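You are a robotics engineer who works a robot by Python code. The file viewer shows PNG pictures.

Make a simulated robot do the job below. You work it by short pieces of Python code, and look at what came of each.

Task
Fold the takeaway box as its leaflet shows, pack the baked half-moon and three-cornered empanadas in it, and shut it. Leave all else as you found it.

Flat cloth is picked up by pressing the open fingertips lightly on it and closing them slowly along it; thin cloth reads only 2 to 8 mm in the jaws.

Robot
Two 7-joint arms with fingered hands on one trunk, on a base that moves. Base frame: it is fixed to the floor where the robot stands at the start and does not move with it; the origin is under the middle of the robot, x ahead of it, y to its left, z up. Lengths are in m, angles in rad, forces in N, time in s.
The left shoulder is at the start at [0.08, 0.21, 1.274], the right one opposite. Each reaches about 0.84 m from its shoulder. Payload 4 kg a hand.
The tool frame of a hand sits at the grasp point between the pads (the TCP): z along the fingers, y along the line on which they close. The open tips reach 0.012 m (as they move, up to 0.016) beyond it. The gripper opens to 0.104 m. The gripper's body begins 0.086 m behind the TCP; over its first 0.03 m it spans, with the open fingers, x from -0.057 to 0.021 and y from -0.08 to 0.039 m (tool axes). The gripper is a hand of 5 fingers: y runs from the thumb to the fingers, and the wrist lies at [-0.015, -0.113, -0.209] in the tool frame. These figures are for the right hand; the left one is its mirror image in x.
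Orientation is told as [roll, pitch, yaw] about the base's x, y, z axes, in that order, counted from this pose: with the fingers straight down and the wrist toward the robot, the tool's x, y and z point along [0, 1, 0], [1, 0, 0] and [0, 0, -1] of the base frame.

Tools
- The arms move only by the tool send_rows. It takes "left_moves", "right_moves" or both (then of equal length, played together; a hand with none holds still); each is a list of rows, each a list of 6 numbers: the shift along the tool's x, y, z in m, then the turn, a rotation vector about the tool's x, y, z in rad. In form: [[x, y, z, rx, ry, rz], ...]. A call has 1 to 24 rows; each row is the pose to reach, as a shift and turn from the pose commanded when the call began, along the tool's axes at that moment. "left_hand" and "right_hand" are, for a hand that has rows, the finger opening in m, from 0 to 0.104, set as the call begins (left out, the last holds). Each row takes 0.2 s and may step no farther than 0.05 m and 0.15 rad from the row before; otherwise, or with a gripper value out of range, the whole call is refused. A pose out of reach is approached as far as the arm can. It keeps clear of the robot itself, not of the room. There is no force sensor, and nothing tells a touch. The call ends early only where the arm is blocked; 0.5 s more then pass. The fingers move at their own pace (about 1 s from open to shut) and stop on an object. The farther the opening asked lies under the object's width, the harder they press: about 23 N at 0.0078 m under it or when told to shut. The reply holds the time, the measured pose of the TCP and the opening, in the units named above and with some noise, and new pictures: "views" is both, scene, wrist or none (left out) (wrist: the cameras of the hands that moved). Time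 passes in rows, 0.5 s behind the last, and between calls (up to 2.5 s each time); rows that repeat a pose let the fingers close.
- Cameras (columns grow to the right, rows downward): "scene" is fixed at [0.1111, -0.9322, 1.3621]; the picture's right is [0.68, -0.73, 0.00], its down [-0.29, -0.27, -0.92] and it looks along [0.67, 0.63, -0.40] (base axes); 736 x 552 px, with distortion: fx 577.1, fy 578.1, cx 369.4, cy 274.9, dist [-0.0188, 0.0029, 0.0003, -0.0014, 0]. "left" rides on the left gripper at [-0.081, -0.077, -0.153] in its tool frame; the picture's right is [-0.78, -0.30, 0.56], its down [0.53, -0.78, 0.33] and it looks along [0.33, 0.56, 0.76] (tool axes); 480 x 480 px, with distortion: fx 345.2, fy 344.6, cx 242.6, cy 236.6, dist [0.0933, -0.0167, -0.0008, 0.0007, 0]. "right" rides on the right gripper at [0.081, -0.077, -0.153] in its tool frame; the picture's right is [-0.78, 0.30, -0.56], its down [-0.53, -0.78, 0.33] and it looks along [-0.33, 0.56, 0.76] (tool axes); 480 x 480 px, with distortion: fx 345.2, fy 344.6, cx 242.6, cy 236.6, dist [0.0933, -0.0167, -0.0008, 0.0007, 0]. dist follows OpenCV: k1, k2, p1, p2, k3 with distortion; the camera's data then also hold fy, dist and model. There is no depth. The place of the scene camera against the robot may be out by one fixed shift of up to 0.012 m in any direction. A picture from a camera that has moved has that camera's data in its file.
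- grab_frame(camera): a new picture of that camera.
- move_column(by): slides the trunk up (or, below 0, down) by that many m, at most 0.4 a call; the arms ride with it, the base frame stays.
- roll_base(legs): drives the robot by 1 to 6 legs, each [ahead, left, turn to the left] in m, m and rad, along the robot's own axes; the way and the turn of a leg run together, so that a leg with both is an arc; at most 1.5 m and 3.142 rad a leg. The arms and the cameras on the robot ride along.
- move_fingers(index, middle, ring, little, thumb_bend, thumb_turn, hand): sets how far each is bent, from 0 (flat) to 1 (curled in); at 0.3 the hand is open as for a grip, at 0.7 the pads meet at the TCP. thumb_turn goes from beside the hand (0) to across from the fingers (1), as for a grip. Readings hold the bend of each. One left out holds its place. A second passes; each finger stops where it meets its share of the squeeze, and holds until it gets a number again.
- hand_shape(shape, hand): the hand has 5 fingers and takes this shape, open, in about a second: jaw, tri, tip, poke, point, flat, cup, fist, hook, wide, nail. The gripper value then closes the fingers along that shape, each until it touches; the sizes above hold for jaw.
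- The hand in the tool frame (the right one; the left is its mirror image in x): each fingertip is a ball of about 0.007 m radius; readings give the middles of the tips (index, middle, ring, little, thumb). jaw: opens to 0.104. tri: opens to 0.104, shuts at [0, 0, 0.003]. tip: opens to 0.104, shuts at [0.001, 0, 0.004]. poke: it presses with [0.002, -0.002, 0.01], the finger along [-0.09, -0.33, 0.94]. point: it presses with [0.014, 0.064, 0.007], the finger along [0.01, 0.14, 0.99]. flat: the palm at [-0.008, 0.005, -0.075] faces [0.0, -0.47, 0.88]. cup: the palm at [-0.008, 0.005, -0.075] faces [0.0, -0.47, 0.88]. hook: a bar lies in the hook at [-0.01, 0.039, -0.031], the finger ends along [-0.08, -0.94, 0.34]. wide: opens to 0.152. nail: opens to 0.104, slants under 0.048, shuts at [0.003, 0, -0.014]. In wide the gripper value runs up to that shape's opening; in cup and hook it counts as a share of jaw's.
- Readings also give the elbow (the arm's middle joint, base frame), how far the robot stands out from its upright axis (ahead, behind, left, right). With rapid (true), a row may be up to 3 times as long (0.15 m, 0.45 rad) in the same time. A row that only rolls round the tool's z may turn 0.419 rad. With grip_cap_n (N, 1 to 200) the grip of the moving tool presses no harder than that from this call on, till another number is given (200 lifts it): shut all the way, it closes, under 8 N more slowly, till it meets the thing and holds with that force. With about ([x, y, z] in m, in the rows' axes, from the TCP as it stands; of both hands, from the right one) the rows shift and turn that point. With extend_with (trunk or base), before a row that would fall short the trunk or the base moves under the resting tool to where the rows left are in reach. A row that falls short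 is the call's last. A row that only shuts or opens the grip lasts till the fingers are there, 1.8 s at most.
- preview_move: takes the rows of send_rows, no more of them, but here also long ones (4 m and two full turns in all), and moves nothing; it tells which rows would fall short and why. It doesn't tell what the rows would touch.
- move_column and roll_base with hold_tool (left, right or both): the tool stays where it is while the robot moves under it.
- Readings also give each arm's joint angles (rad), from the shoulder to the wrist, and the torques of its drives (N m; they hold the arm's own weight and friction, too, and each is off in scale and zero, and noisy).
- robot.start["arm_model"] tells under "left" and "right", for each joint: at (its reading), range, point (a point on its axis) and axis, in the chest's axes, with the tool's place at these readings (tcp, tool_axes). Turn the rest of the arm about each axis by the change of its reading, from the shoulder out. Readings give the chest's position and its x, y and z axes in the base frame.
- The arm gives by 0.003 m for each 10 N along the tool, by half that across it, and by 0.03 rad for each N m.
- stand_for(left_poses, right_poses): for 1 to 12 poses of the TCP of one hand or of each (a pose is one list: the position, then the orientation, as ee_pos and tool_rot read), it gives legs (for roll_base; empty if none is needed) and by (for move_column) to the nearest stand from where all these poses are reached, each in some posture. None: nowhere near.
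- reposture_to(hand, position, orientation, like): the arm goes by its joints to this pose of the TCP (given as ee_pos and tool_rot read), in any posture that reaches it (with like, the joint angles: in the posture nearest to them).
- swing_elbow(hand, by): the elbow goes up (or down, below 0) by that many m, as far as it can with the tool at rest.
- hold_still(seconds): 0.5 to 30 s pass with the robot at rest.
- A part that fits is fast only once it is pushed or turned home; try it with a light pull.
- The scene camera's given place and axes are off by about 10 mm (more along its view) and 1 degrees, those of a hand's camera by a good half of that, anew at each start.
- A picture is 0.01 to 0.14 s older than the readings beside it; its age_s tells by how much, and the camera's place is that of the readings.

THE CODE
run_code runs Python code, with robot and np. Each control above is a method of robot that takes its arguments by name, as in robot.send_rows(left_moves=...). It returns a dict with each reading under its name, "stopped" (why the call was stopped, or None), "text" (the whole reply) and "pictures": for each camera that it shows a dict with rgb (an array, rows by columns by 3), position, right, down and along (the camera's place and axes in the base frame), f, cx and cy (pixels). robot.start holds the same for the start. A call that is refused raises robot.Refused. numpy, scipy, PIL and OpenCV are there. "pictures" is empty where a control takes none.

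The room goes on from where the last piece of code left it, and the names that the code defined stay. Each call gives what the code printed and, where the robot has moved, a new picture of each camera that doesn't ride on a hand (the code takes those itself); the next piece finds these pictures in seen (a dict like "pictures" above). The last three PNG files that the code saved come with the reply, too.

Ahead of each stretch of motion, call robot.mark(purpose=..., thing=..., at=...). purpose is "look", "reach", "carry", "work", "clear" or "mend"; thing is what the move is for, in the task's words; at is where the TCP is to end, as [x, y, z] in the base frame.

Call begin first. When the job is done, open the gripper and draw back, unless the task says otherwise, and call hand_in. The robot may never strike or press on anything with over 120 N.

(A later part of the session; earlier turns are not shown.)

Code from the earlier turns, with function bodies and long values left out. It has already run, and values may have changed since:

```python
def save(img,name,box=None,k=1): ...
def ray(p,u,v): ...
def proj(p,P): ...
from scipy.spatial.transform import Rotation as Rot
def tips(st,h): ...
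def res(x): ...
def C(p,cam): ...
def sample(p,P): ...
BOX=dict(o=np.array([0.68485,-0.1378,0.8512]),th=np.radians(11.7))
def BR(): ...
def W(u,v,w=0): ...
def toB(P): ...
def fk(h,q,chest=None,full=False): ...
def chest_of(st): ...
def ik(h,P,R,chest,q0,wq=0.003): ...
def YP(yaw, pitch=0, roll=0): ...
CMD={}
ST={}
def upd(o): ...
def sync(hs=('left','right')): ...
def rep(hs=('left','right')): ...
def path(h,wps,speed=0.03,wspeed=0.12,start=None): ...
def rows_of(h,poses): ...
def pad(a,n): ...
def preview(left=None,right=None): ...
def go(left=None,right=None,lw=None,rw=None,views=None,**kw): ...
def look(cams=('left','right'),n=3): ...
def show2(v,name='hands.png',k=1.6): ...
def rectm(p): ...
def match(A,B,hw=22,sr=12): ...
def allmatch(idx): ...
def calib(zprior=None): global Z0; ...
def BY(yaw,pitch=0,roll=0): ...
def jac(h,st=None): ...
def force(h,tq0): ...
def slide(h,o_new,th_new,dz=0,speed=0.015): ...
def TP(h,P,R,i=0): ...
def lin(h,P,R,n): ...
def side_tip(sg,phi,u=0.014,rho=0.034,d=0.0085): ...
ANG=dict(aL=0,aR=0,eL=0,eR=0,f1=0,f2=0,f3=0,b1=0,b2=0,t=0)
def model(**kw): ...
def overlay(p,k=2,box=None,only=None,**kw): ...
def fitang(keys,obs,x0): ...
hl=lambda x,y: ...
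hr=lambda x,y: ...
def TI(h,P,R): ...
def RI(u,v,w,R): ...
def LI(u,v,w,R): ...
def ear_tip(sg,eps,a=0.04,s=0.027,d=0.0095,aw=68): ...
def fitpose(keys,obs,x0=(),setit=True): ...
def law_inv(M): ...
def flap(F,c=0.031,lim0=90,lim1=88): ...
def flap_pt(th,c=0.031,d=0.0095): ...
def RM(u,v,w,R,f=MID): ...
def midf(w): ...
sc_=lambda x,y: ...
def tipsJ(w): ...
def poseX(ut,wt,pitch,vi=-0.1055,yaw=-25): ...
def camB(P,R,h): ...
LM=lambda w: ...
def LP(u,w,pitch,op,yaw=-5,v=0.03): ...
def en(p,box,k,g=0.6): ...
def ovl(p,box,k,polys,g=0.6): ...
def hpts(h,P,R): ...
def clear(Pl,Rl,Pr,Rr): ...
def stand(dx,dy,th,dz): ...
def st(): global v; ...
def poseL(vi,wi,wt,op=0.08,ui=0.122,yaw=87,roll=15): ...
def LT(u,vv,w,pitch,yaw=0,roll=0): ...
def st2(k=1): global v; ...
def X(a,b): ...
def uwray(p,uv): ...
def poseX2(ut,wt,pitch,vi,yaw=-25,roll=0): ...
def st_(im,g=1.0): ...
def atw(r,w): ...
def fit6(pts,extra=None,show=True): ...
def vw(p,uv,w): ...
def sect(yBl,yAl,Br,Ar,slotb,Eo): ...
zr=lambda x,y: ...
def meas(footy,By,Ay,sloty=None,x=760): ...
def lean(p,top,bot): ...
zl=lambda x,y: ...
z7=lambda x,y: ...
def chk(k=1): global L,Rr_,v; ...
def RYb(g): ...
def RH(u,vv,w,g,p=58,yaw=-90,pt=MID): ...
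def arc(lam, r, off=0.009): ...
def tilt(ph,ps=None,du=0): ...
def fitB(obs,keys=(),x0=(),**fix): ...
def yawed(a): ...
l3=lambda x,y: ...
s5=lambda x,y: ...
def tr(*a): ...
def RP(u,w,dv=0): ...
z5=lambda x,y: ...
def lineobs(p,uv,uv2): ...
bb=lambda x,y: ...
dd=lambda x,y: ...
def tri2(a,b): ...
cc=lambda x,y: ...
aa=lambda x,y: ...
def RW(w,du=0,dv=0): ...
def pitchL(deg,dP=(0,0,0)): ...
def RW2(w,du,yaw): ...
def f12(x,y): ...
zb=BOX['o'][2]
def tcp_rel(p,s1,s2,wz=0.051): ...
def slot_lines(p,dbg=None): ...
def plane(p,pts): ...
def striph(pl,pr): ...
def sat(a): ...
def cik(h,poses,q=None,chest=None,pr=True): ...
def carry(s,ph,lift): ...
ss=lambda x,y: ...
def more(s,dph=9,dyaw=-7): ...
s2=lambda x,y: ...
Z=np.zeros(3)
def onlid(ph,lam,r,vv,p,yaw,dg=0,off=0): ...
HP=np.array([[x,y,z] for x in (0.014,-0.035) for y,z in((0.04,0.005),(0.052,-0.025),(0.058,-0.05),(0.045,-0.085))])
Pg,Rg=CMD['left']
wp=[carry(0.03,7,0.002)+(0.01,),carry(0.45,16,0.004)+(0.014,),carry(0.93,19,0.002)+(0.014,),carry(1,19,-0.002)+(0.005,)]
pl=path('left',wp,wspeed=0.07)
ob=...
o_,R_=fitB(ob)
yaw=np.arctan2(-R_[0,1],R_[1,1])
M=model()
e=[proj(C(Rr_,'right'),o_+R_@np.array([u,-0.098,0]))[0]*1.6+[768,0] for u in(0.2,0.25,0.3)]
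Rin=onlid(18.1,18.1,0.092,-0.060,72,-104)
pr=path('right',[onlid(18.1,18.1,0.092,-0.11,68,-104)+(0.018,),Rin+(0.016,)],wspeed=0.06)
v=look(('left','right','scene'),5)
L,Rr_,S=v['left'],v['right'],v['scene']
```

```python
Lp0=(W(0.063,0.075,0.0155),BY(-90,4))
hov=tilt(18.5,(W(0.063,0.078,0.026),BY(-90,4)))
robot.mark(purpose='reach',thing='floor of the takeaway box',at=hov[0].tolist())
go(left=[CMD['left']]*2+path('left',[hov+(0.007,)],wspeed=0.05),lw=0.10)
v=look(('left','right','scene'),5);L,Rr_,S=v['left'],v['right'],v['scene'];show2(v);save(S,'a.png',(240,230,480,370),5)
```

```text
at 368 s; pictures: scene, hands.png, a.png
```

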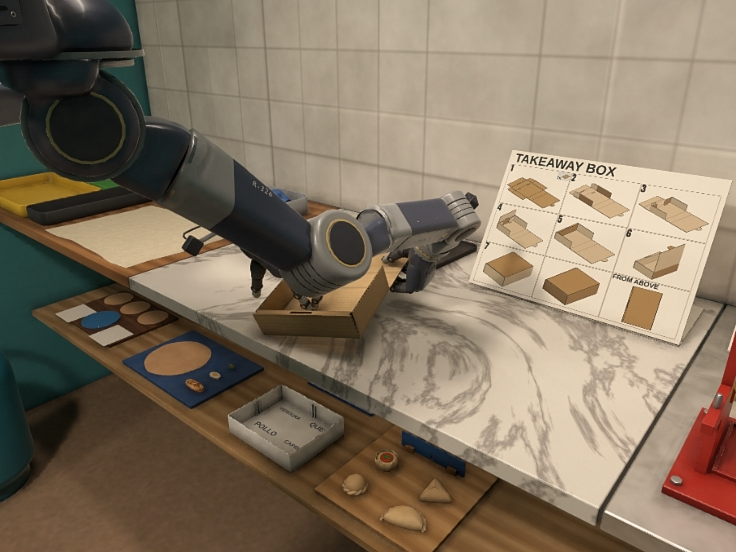

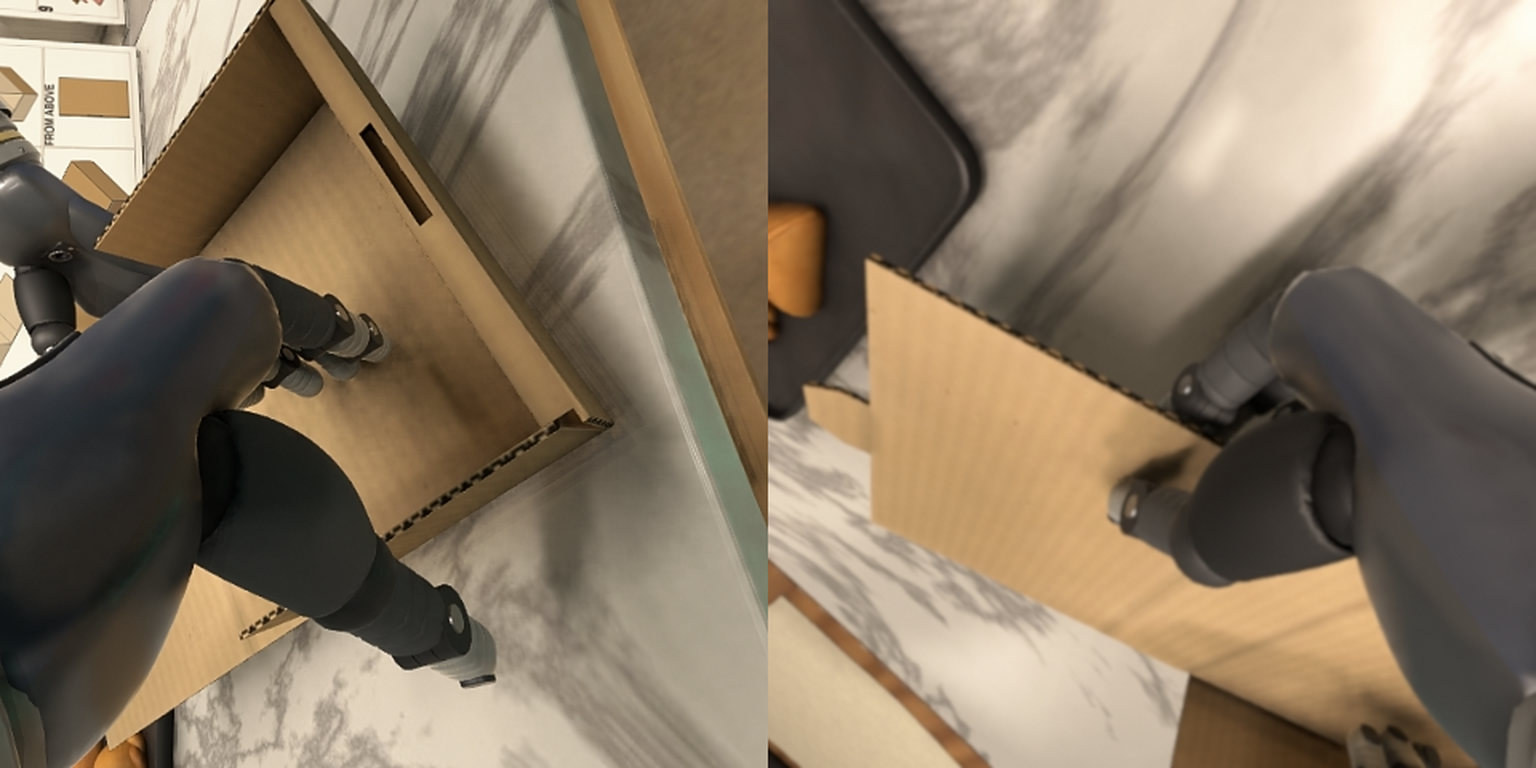

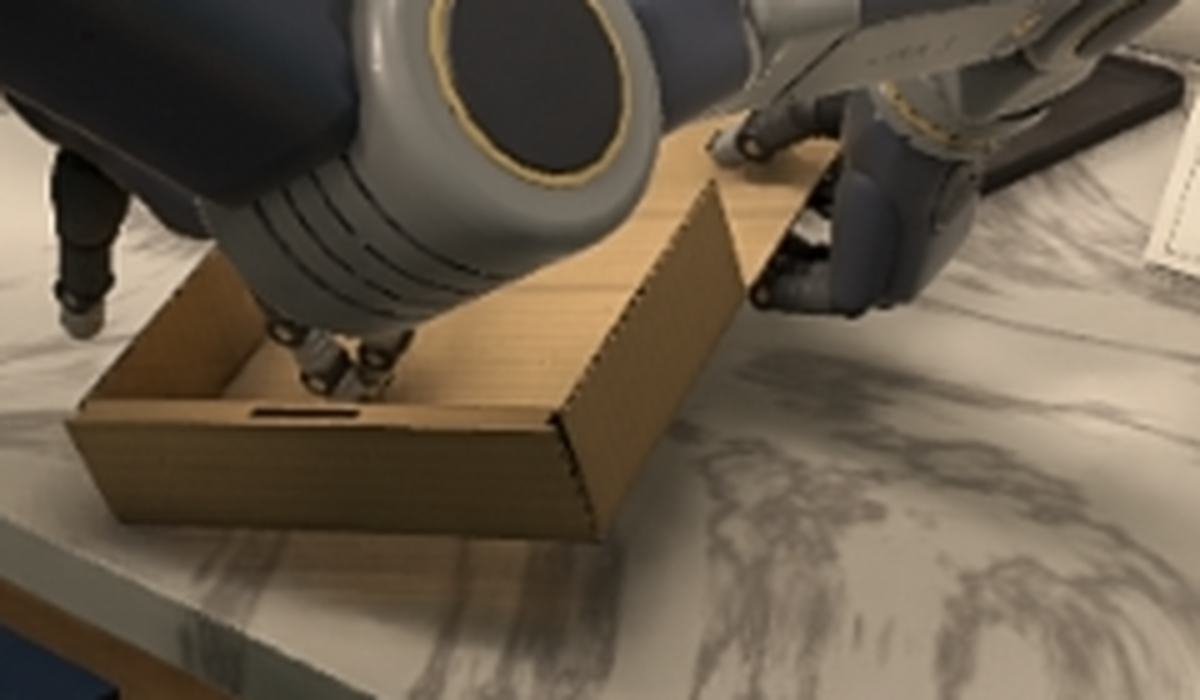

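```python
def lam_for(ph,w=0.0734,r=0.092): return np.degrees(np.arcsin((w-0.1435*np.sin(np.radians(ph)))/r))
pl=[];pr=[]
for ph,s in((16.5,0.1),(13.5,0.25),(10,0.45),(6.5,0.65),(3,0.85),(0,1)):
    lam=lam_for(ph,0.0734+0.002*s)
    pl.append(tilt(ph,(W(0.063,0.076,0.0155+0.004*(ph>15)),BY(-90,4))))
    pr.append(onlid(ph,lam,0.092,-0.060,72+4*s,-104+4*s,dg=-(lam-18.1)*0.3))
Lpin=(W(0.063,0.076,0.008),BY(-90,4))
pl+=[(W(0.063,0.076,0.0115),Lpin[1]),Lpin]
print([round(np.degrees(Rot.from_matrix(a[1]@b[1].T).magnitude()),1) for a,b in zip([CMD['right']]+pr,pr)],[toB(P+HP@R.T)[:,2].min().round(3) for P,R in pr])
robot.mark(purpose='work',thing='back wall of the takeaway box',at=pr[-1][0].tolist())
go(pl,pr)
v=look(('left','right','scene'),5);L,Rr_,S=v['left'],v['right'],v['scene'];show2(v);save(S,'a.png',(240,200,480,370),5);rep()
```

```text
[np.float64(2.1), np.float64(3.8), np.float64(4.8), np.float64(5.2), np.float64(5.7), np.float64(5.6)] [np.float64(0.019), np.float64(0.017), np.float64(0.015), np.float64(0.013), np.float64(0.012), np.float64(0.012)]
left pos [ 0.7226 -0.1462  0.871 ] box [0.0606 0.0719 0.0191] err mm [-0.9 -4.6 11.1] rot err [-0.035 -0.012 -0.006] w 0.1002 
   bend [0.32, 0.33, 0.31, 0.31, 0.31, 0.97] q [-0.073, 1.248, -1.765, 0.888, 1.868, -0.716, -0.764] tq [0.16, 7.48, -0.25, -2.01, -1.2, 0.29, -0.05]
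right pos [ 0.8951 -0.2288  0.9268] box [ 0.197  -0.0622  0.0749] err mm [ 1.5 -1.8 -0.5] rot err [ 0.013 -0.02  -0.002] w 0.0009 
   bend [0.7, 0.71, 0.71, 0.7, 0.67, 1.0] q [0.737, 0.752, -0.548, 0.705, 1.489, -1.175, 0.658] tq [-3.18, 12.84, 1.65, 7.92, 1.94, -2.68, -0.08]
at 370 s; pictures: scene, hands.png, a.png
```

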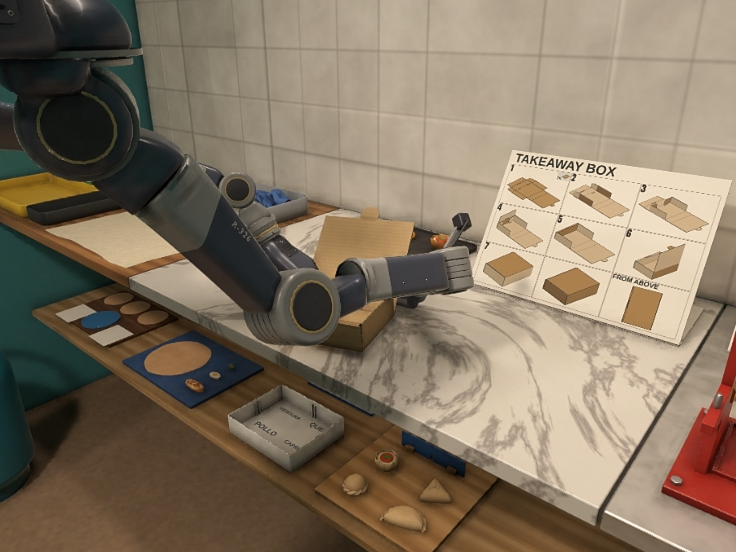

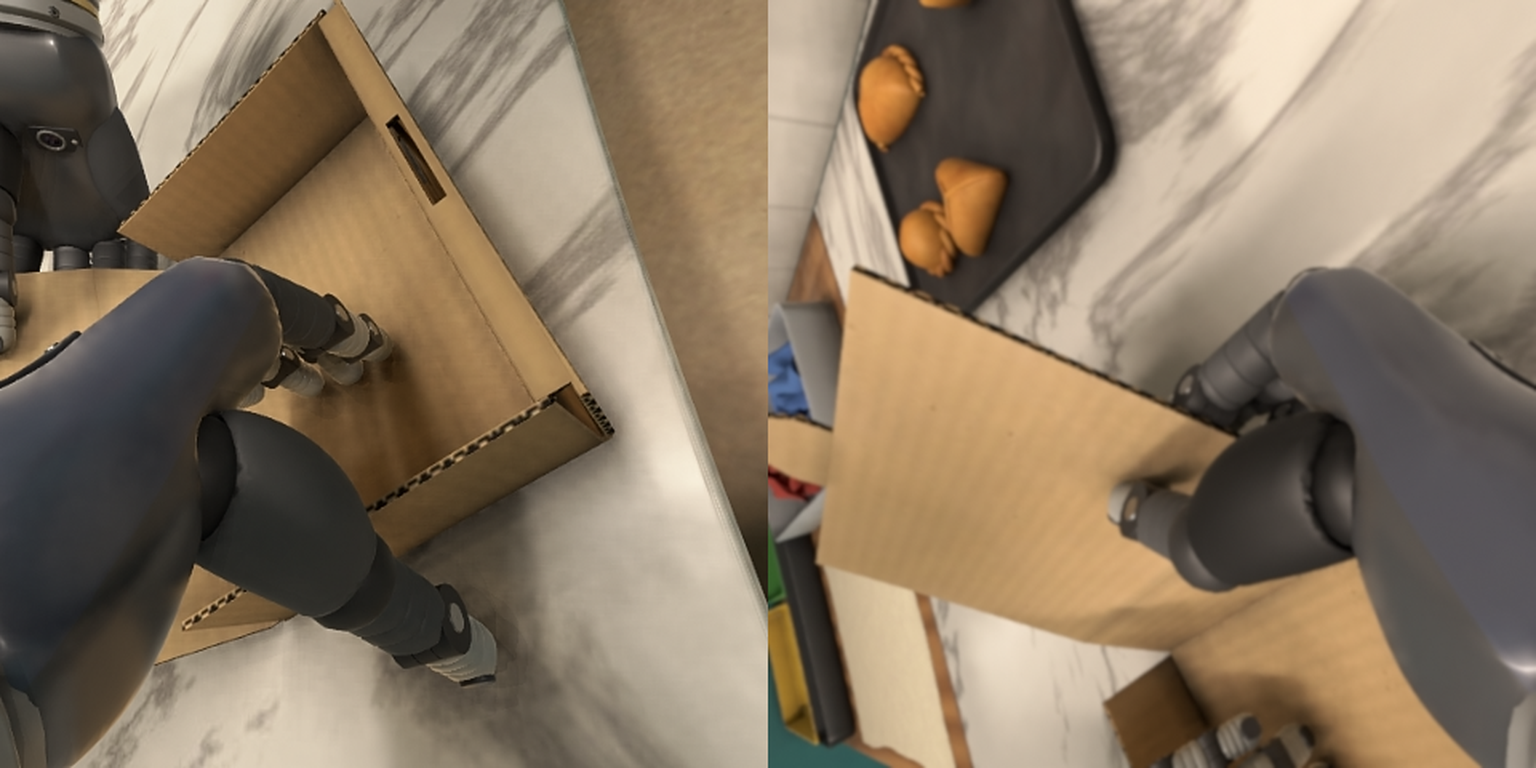

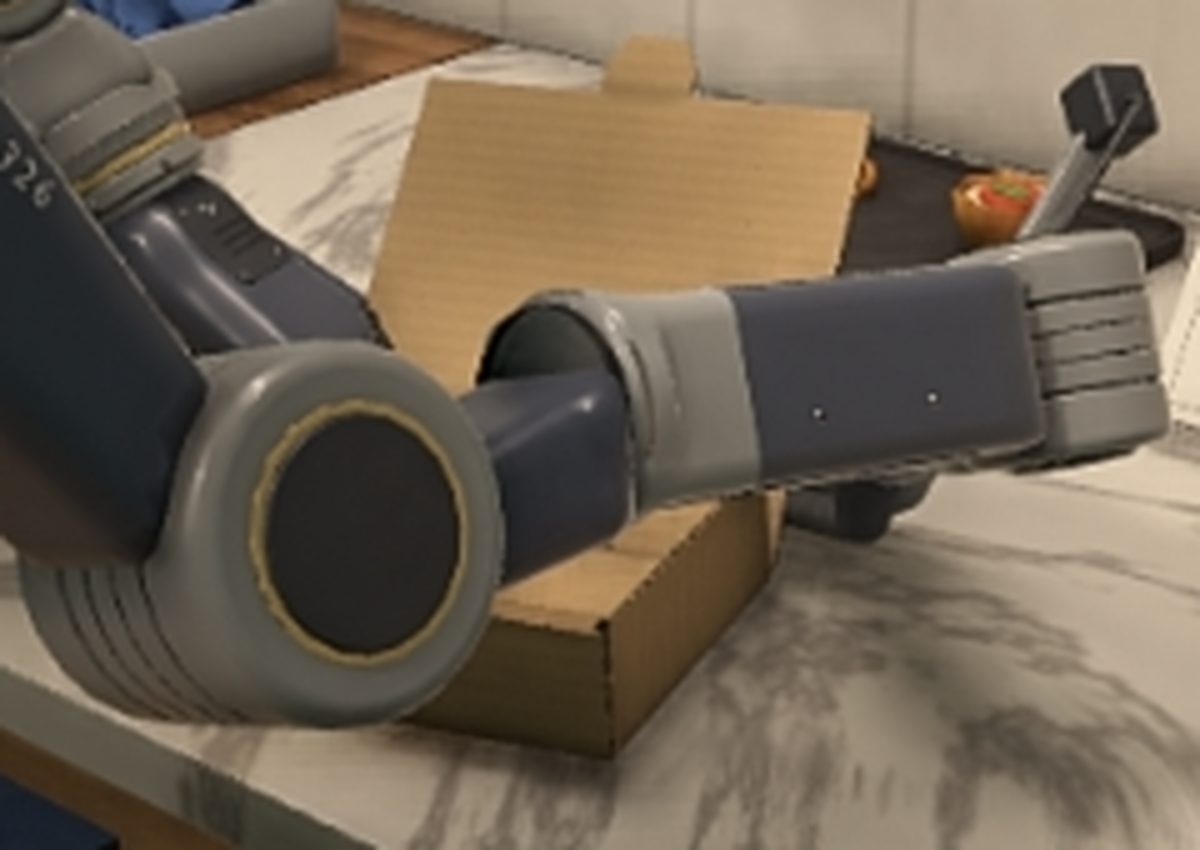

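```python
s3=lambda x,y:(240+x/5-.5,200+y/5-.5)
ob=[(L,'wallL',0,hl(603,440)),(L,'wallL',1,hl(559,399)),(L,'wallR',1,hl(323,11)),(L,'wallR',2,hl(118,232)),(L,'wallL',2,hl(184,630)),(Rr_,'lid',2,hr(853,267)),(Rr_,'lid',3,hr(819,564)),(Rr_,'wallL',2,hr(1104,706)),(Rr_,'base',3,hr(1174,652)),
    (S,'front',1,s3(612,756)),(S,'lid',2,s3(871,113)),(S,'lid',3,s3(428,81))]
o_,R_=fitB(ob,['b1','b2'],[45,10])
fitpose(['b1','b2'],ob,x0=(45,10))
print(ST['right_elbow'],toB(tips(ST,'left')).round(4),toB(tips(ST,'right')).round(4))
def sweep_pose(lam,r=0.092,dg=-10,p=78,yaw=-96): return onlid(0,lam,r,-0.062,p,yaw,dg=dg)
q=np.array(ST['right_joint angles'])
for ps in [sweep_pose(65,yaw=-98),sweep_pose(80,yaw=-94),sweep_pose(97,dg=-12,yaw=-90)]:
    q,e=ik('right',*ps,chest_of(ST),q);P,R,pts=fk('right',q,chest_of(ST),True);print(e.round(4),q.round(2),pts[3][0].round(3),pts[5][0].round(3))
```

```text
shift [-0.0029 -0.0053  0.0036] yaw,pitch,roll [ 0.4  0.1 -2.7] {'b1': np.float64(39.2), 'b2': np.float64(14.8)} [ 1.9 -2.5 -0.6 -0.3  1.4  0.3 -0.1  0.1 -0.3  0.1 -0.3  0.8  0.2 -1.3 -1.4 -2.1 -2.1 -1.3 -0.7  0.6 -0.6  0.4 -0.8 -0.3]
o [ 0.6884 -0.2391  0.8519] th 19.88 {'b1': np.float64(52.0), 'b2': np.float64(0.0)} [ 1.8 -1.9 -3.8 -4.6  6.2 11.8  7.9  6.6 -2.4 -0.4 10.7 -1.8 -8.2  5.9 -2.4 -1.5 -4.1 -0.2 -0.3  4.2  0.8  2.3 -0.4 -2.6]
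[0.5142, -0.412, 1.0451] [[0.0559 0.0214 0.0129]
 [0.0725 0.0201 0.0137]
 [0.0898 0.0172 0.0166]
 [0.1052 0.0185 0.037 ]
 [0.065  0.1334 0.0192]] [[ 0.203  -0.0589  0.077 ]
 [ 0.194  -0.0574  0.0625]
 [ 0.1809 -0.0556  0.052 ]
 [ 0.1707 -0.067   0.041 ]
 [ 0.1926 -0.0551  0.083 ]]
0.0 [ 0.74  0.73 -0.49  0.66  1.59 -1.22  0.4 ] [ 0.507 -0.41   1.041] [ 0.801 -0.453  0.991]
0.0 [ 0.78  0.65 -0.42  0.71  1.68 -1.26  0.08] [ 0.486 -0.404  1.026] [ 0.775 -0.465  0.969]
0.0 [ 0.8   0.58 -0.35  0.71  1.77 -1.34 -0.25] [ 0.469 -0.397  1.014] [ 0.75  -0.475  0.942]
at 370 s; pictures: none, as the robot has not moved
```

```python
BOX['o']=np.array([o_[0],o_[1],zb]);BOX['th']=np.arctan2(-R_[0,1],R_[1,1]);print(BOX)
pr=[CMD['right']]+path('right',[sweep_pose(66,0.09,dg=-8,yaw=-98)+(0.008,),sweep_pose(82,0.09,dg=-8,p=79,yaw=-94)+(0.008,),sweep_pose(98,0.09,dg=-10,p=80,yaw=-90)+(0.006,)],wspeed=0.09)
print(len(pr));preview(right=pr)
robot.mark(purpose='work',thing='back wall of the takeaway box',at=pr[-1][0].tolist())
go(right=pr,rw=0.012)
v=look(('left','right','scene'),5);L,Rr_,S=v['left'],v['right'],v['scene'];show2(v);save(S,'a.png',(240,200,480,370),5);rep()
```

```text
{'o': array([ 0.6875, -0.2399,  0.8519]), 'th': np.float64(0.3365108526865624)}
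12
right 12 every row is in reach
right fingertips at the last pose, as now bent (base frame): [[0.832, -0.249, 0.947], [0.835, -0.251, 0.931], [0.834, -0.252, 0.914], [0.839, -0.265, 0.9], [0.819, -0.252, 0.943]]
left pos [ 0.7246 -0.1482  0.8669] box [0.0653 0.0743 0.015 ] err mm [ 1.1 -6.6  7. ] rot err [-0.031 -0.01  -0.002] w 0.1001 
   bend [0.32, 0.33, 0.31, 0.31, 0.31, 0.97] q [-0.086, 1.241, -1.763, 0.867, 1.869, -0.719, -0.771] tq [2.03, 9.56, 0.02, -1.59, -0.97, -0.96, -0.09]
right pos [ 0.8312 -0.254   0.9428] box [ 0.131  -0.0608  0.0909] err mm [-0.4  1.2  1.8] rot err [ 0.002 -0.013  0.001] w 0.0111 
   bend [0.69, 0.7, 0.68, 0.67, 0.64, 1.0] q [0.799, 0.593, -0.358, 0.653, 1.829, -1.386, -0.34] tq [-0.18, 11.7, 1.97, 5.76, 1.3, -1.04, -0.07]
at 373 s; pictures: scene, hands.png, a.png
```

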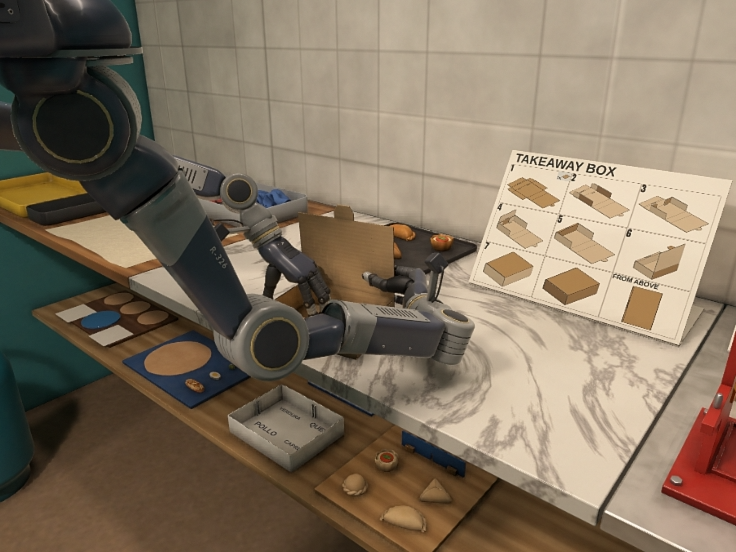

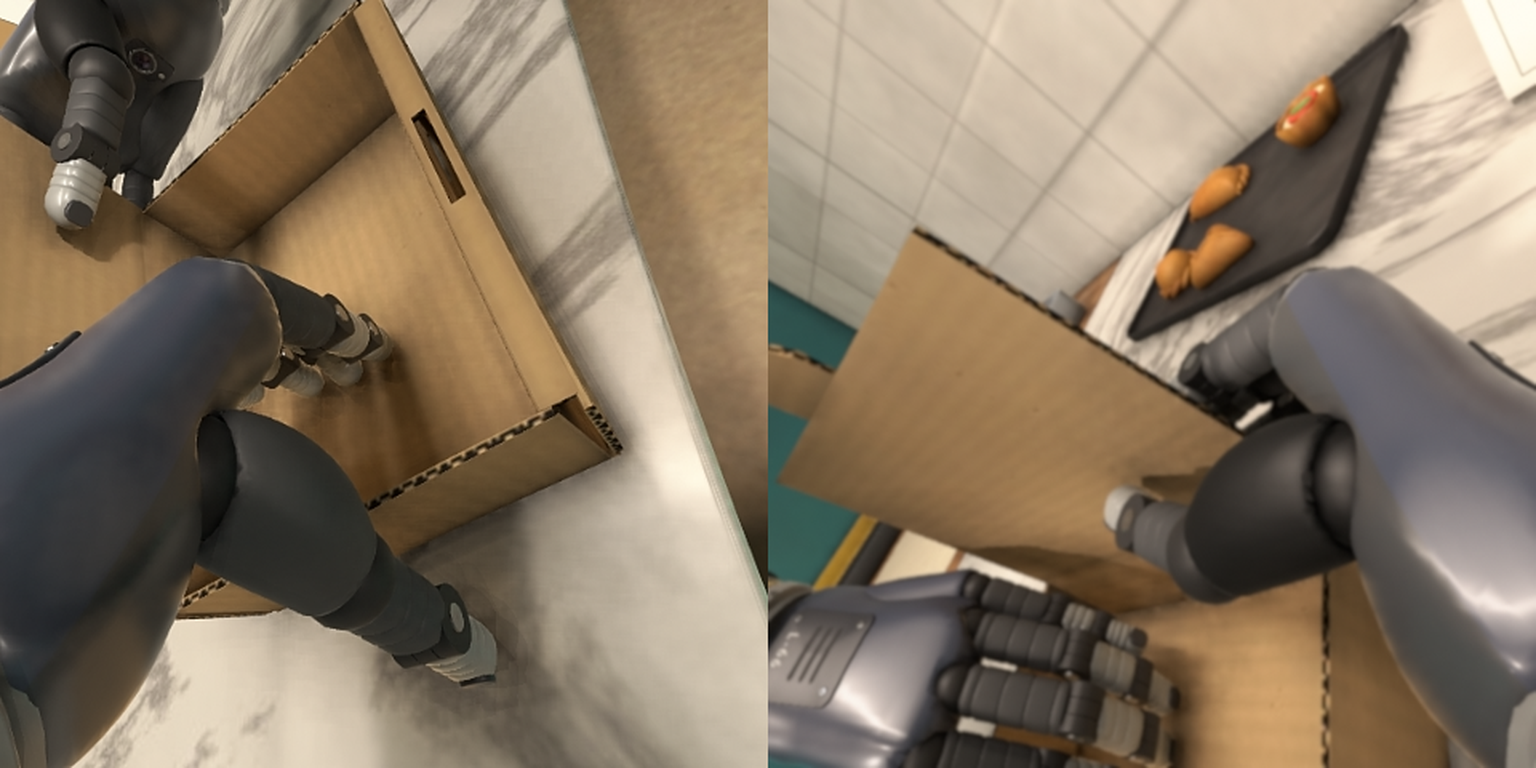

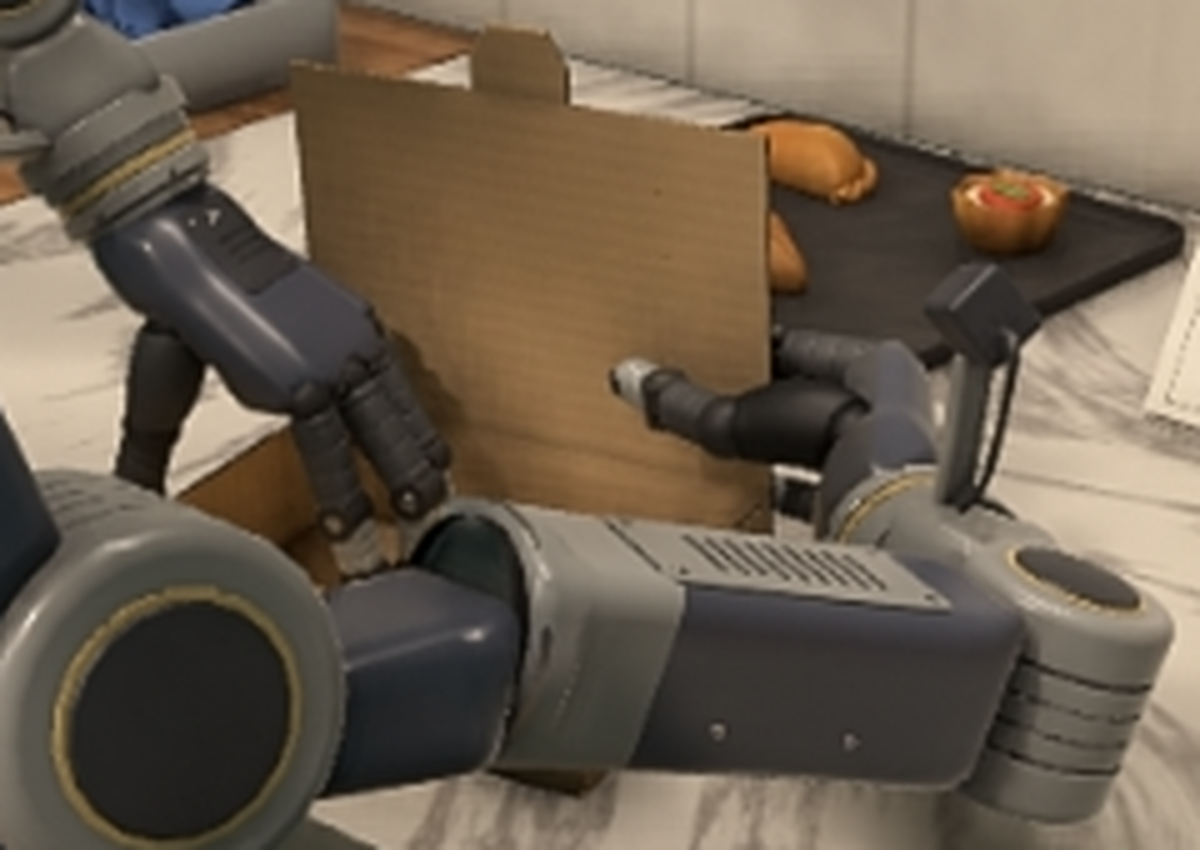

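```python
ob=[(L,'wallL',0,hl(612,456)),(L,'wallL',1,hl(561,408)),(L,'wallR',2,hl(146,210)),(L,'base',2,hl(231,251)),(Rr_,'lid',2,hr(916,230)),(Rr_,'lid',3,hr(780,483)),
    (S,'lid',2,s3(765,135)),(S,'lid',3,s3(291,62))]
fitpose(['b1','b2'],ob,x0=(88,10))
def lidpt(r,b1,b2,n=0):
    a=np.radians(b1);b=np.radians(b1+b2);return 0.1435+0.051*np.cos(a)+(r-0.051)*np.cos(b)-n*np.sin(b),0.051*np.sin(a)+(r-0.051)*np.sin(b)+n*np.cos(b)
def RL(r,b1,b2,vv,p,yaw,n=0):
    u,w=lidpt(r,b1,b2,n);return RH(u,vv,w,b1+b2,p,yaw,pt=Z)
q=np.array(ST['right_joint angles'])
for ps in [RL(0.125,80,6,-0.055,83,-92),RL(0.155,70,3,-0.043,85,-95)]:
    q,e=ik('right',*ps,chest_of(ST),q);print(e.round(4),q.round(2))
u,w=lidpt(0.19,70,3);RLt=BY(-10,-10);LI=np.array([0.0025,0.057,0.004])
pp=[(W(u+du,-0.003,w+dw)-RLt@LI,RLt) for du,dw in((0.028,0.016),(-0.017,0.0085))]
cik('left',pp);print([clear(*p,*ps) for p in pp])
```

```text
o [ 0.6792 -0.2372  0.8519] th 14.62 {'b1': np.float64(71.4), 'b2': np.float64(27.5)} [ 1.1 -2.6  0.5  0.9 -1.1 -2.8 -5.1  3.2 -1.6  1.8  1.1 -3.7  0.5  2.   0.7  1. ]
0.0 [ 0.8   0.59 -0.36  0.77  1.81 -1.33 -0.17]
0.0 [ 0.76  0.69 -0.42  0.77  1.74 -1.27  0.16]
left [ 0.846 -0.189  1.043] err 0.0001 [-0.45  1.61 -1.9   0.76  1.04 -1.    1.3 ]
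left [ 0.802 -0.201  1.035] err 0.0000 [-0.42  1.63 -1.93  0.97  0.98 -1.09  1.47]
[(np.float64(0.092), 5, 5), (np.float64(0.093), 4, 5)]
at 373 s; pictures: none, as the robot has not moved
```

```python
o_,R_=fitB(ob,['b1','b2'],[80,15])
save(np.hstack([st_(en(L,(20,70,180,230),5,0.7)),st_(en(L,(80,300,240,460),5,0.7))]),'a.png')
save(st_(en(Rr_,(80,280,400,480),4,0.7)),'b.png')
save(np.hstack([overlay(L,1.6),overlay(Rr_,1.6)]),'c.png')
```

```text
shift [ 0.0003 -0.0007 -0.002 ] yaw,pitch,roll [-0.   0.2  0.1] {'b1': np.float64(79.1), 'b2': np.float64(17.7)} [ 0.6 -2.9 -0.1  0.8  1.6 -1.4 -3.1  4.2 -1.2  1.6  0.4 -3.4  0.9  2.3  1.   1.1]
at 373 s; pictures: a.png, b.png, c.png
```

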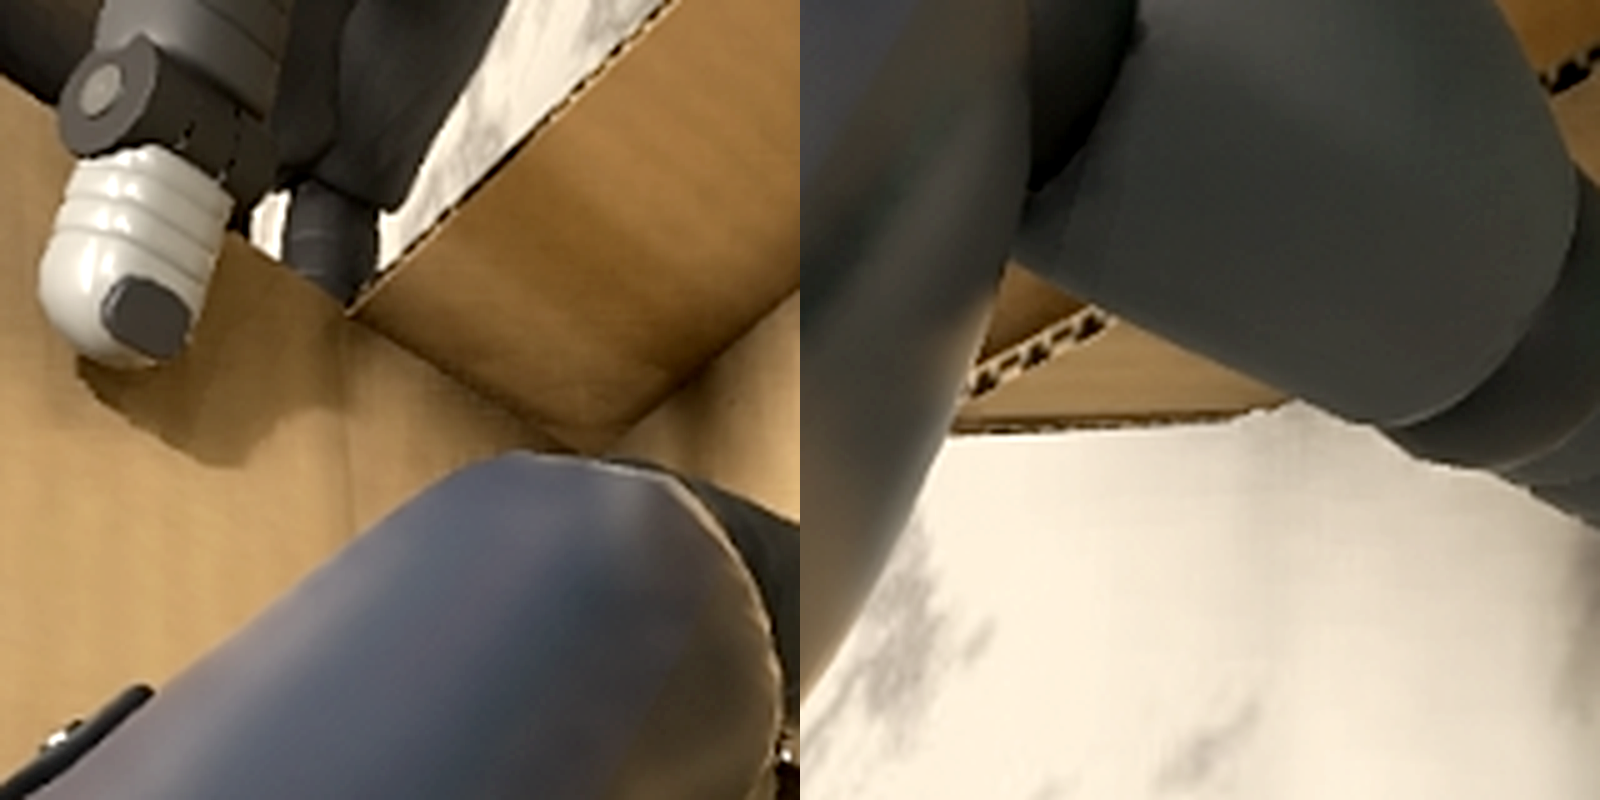

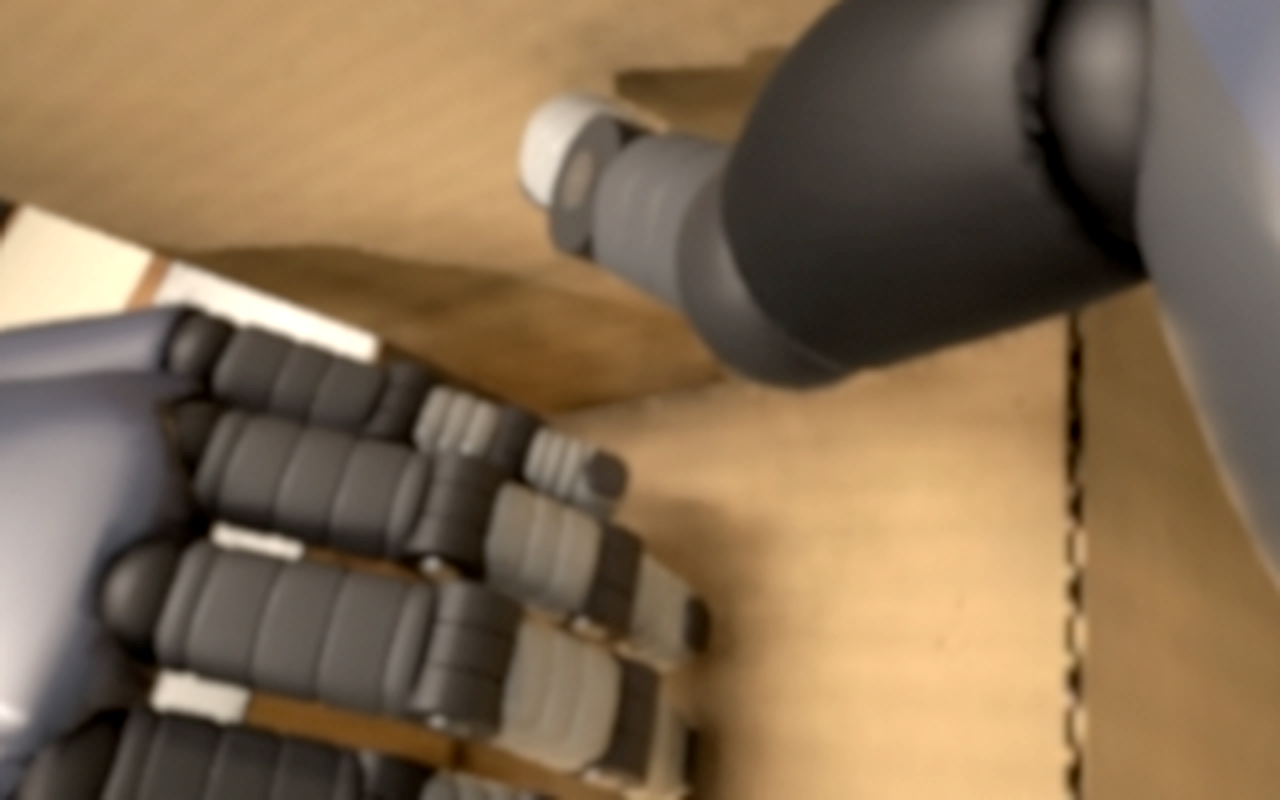

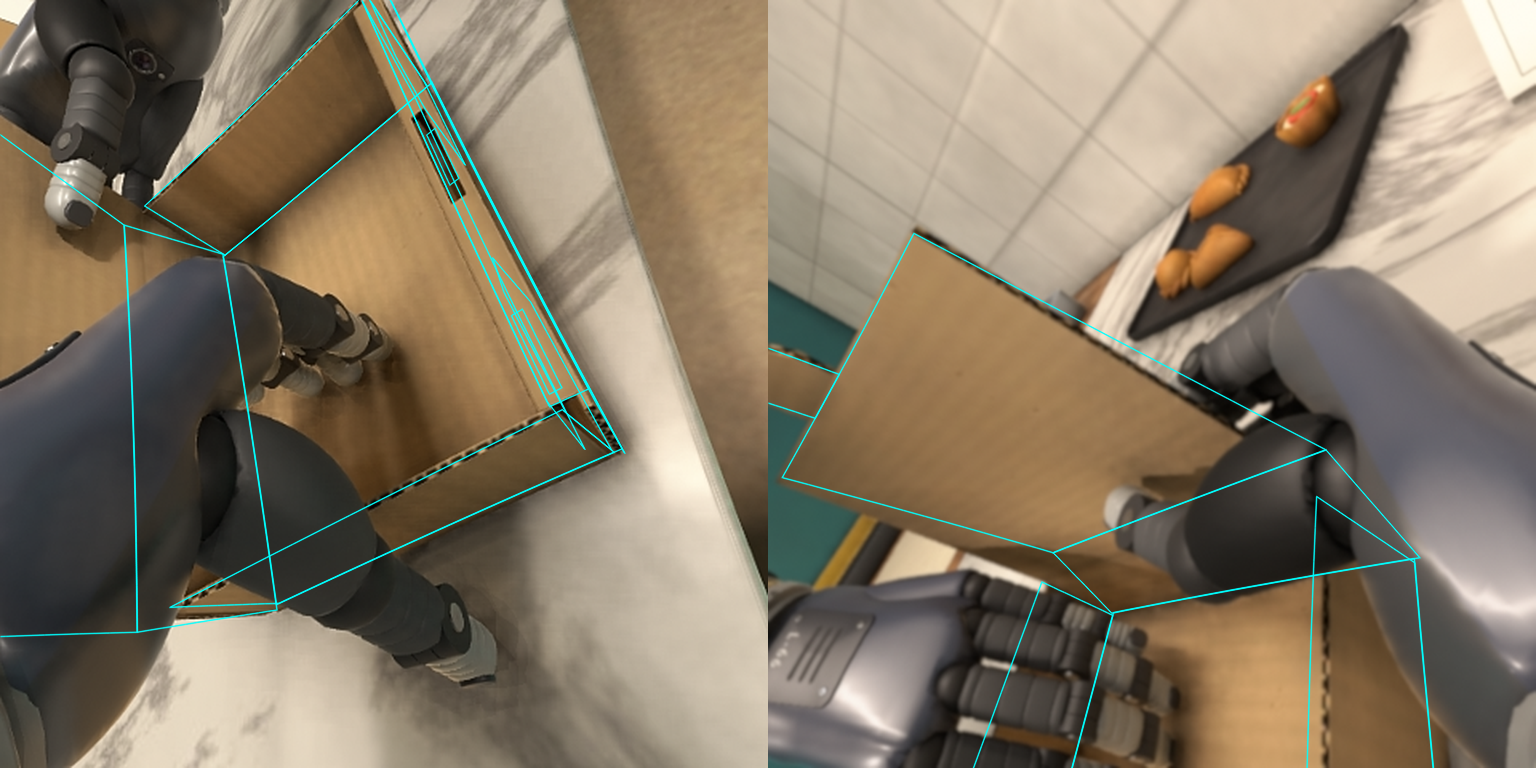

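```python
ANG['b1']=90
fitpose(['b2'],ob,x0=(10,))
def tri3(*obs):
    A=np.zeros((3,3));b=np.zeros(3)
    for p,uv in obs:
        o,d=ray(C(p,p['cam']),*uv);d=d/np.linalg.norm(d);M_=np.eye(3)-np.outer(d,d);wt=1 if p['cam']!='scene' else 0.5;A+=wt*M_;b+=wt*M_@o
    P=np.linalg.solve(A,b);return P,[np.round(proj(C(p,p['cam']),P)[0]-uv,1).tolist() for p,uv in obs]
for a in (((Rr_,hr(916,230)),(S,s3(765,135))),((Rr_,hr(780,483)),(S,s3(291,62)))):
    P,e=tri3(*a);print(toB(P).round(4),e)
print(toB(tips(ST,'right')).round(4),toB(tips(ST,'left')).round(4))
```

```text
o [ 0.6795 -0.2367  0.8519] th 14.9 {'b2': np.float64(1.9)} [  1.6  -2.    1.1   1.6  -1.7  -1.2  -5.6   4.6 -11.9  -7.   -4.7  -6.7   0.4  -0.8   0.3  -1.4]
[ 0.1422 -0.095   0.1865] [[-0.3, -1.3], [-0.3, 0.4]]
[0.1365 0.0982 0.1858] [[-0.9, -1.2], [-0.4, 1.1]]
[[ 0.1502 -0.0522  0.0953]
 [ 0.152  -0.0549  0.0803]
 [ 0.1514 -0.0555  0.0628]
 [ 0.1534 -0.069   0.0487]
 [ 0.1277 -0.0522  0.0924]] [[0.0634 0.0192 0.0086]
 [0.0807 0.0203 0.0092]
 [0.0976 0.018  0.0122]
 [0.1128 0.0206 0.0326]
 [0.0624 0.1316 0.0153]]
at 373 s; pictures: none, as the robot has not moved
```

```python
BOX['th']=np.radians(15.5)
pr=path('right',[RL(0.115,82,5,-0.055,82,-92)+(0.014,),RL(0.152,68,2,-0.044,85,-95)+(0.014,)],wspeed=0.08)
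print(len(pr));preview(right=pr)
robot.mark(purpose='reach',thing='lid of the takeaway box',at=pr[-1][0].tolist())
go(right=pr,rw=0.035)
v=look(('left','right','scene'),5);L,Rr_,S=v['left'],v['right'],v['scene'];show2(v);save(S,'a.png',(240,180,480,350),5);rep();print(toB(tips(ST,'right')).round(4))
```

```text
6
right 6 every row is in reach
right fingertips at the last pose, as now bent (base frame): [[0.888, -0.219, 0.998], [0.885, -0.221, 0.982], [0.879, -0.222, 0.966], [0.879, -0.235, 0.951], [0.867, -0.225, 1.001]]
left pos [ 0.7235 -0.1458  0.8669] box [0.0667 0.0759 0.015 ] err mm [-0.  -4.2  7. ] rot err [-0.029 -0.009 -0.002] w 0.1001 
   bend [0.32, 0.33, 0.31, 0.31, 0.31, 0.97] q [-0.084, 1.241, -1.763, 0.869, 1.868, -0.719, -0.77] tq [0.5, 10.04, 0.49, -1.08, -0.82, -0.52, 0.03]
right pos [ 0.8796 -0.2244  0.9969] box [ 0.1961 -0.0416  0.145 ] err mm [-1.6  2.1  2.8] rot err [ 0.001 -0.005  0.   ] w 0.0357 
   bend [0.57, 0.57, 0.56, 0.57, 0.57, 1.0] q [0.735, 0.71, -0.417, 0.75, 1.712, -1.274, 0.206] tq [-0.65, 12.91, 2.39, 7.1, 1.53, -0.37, -0.08]
[[ 0.2221 -0.0412  0.1424]
 [ 0.2155 -0.0386  0.1264]
 [ 0.211  -0.0412  0.1115]
 [ 0.2058 -0.0527  0.096 ]
 [ 0.1724 -0.0365  0.1546]]
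at 375 s; pictures: scene, hands.png, a.png
```

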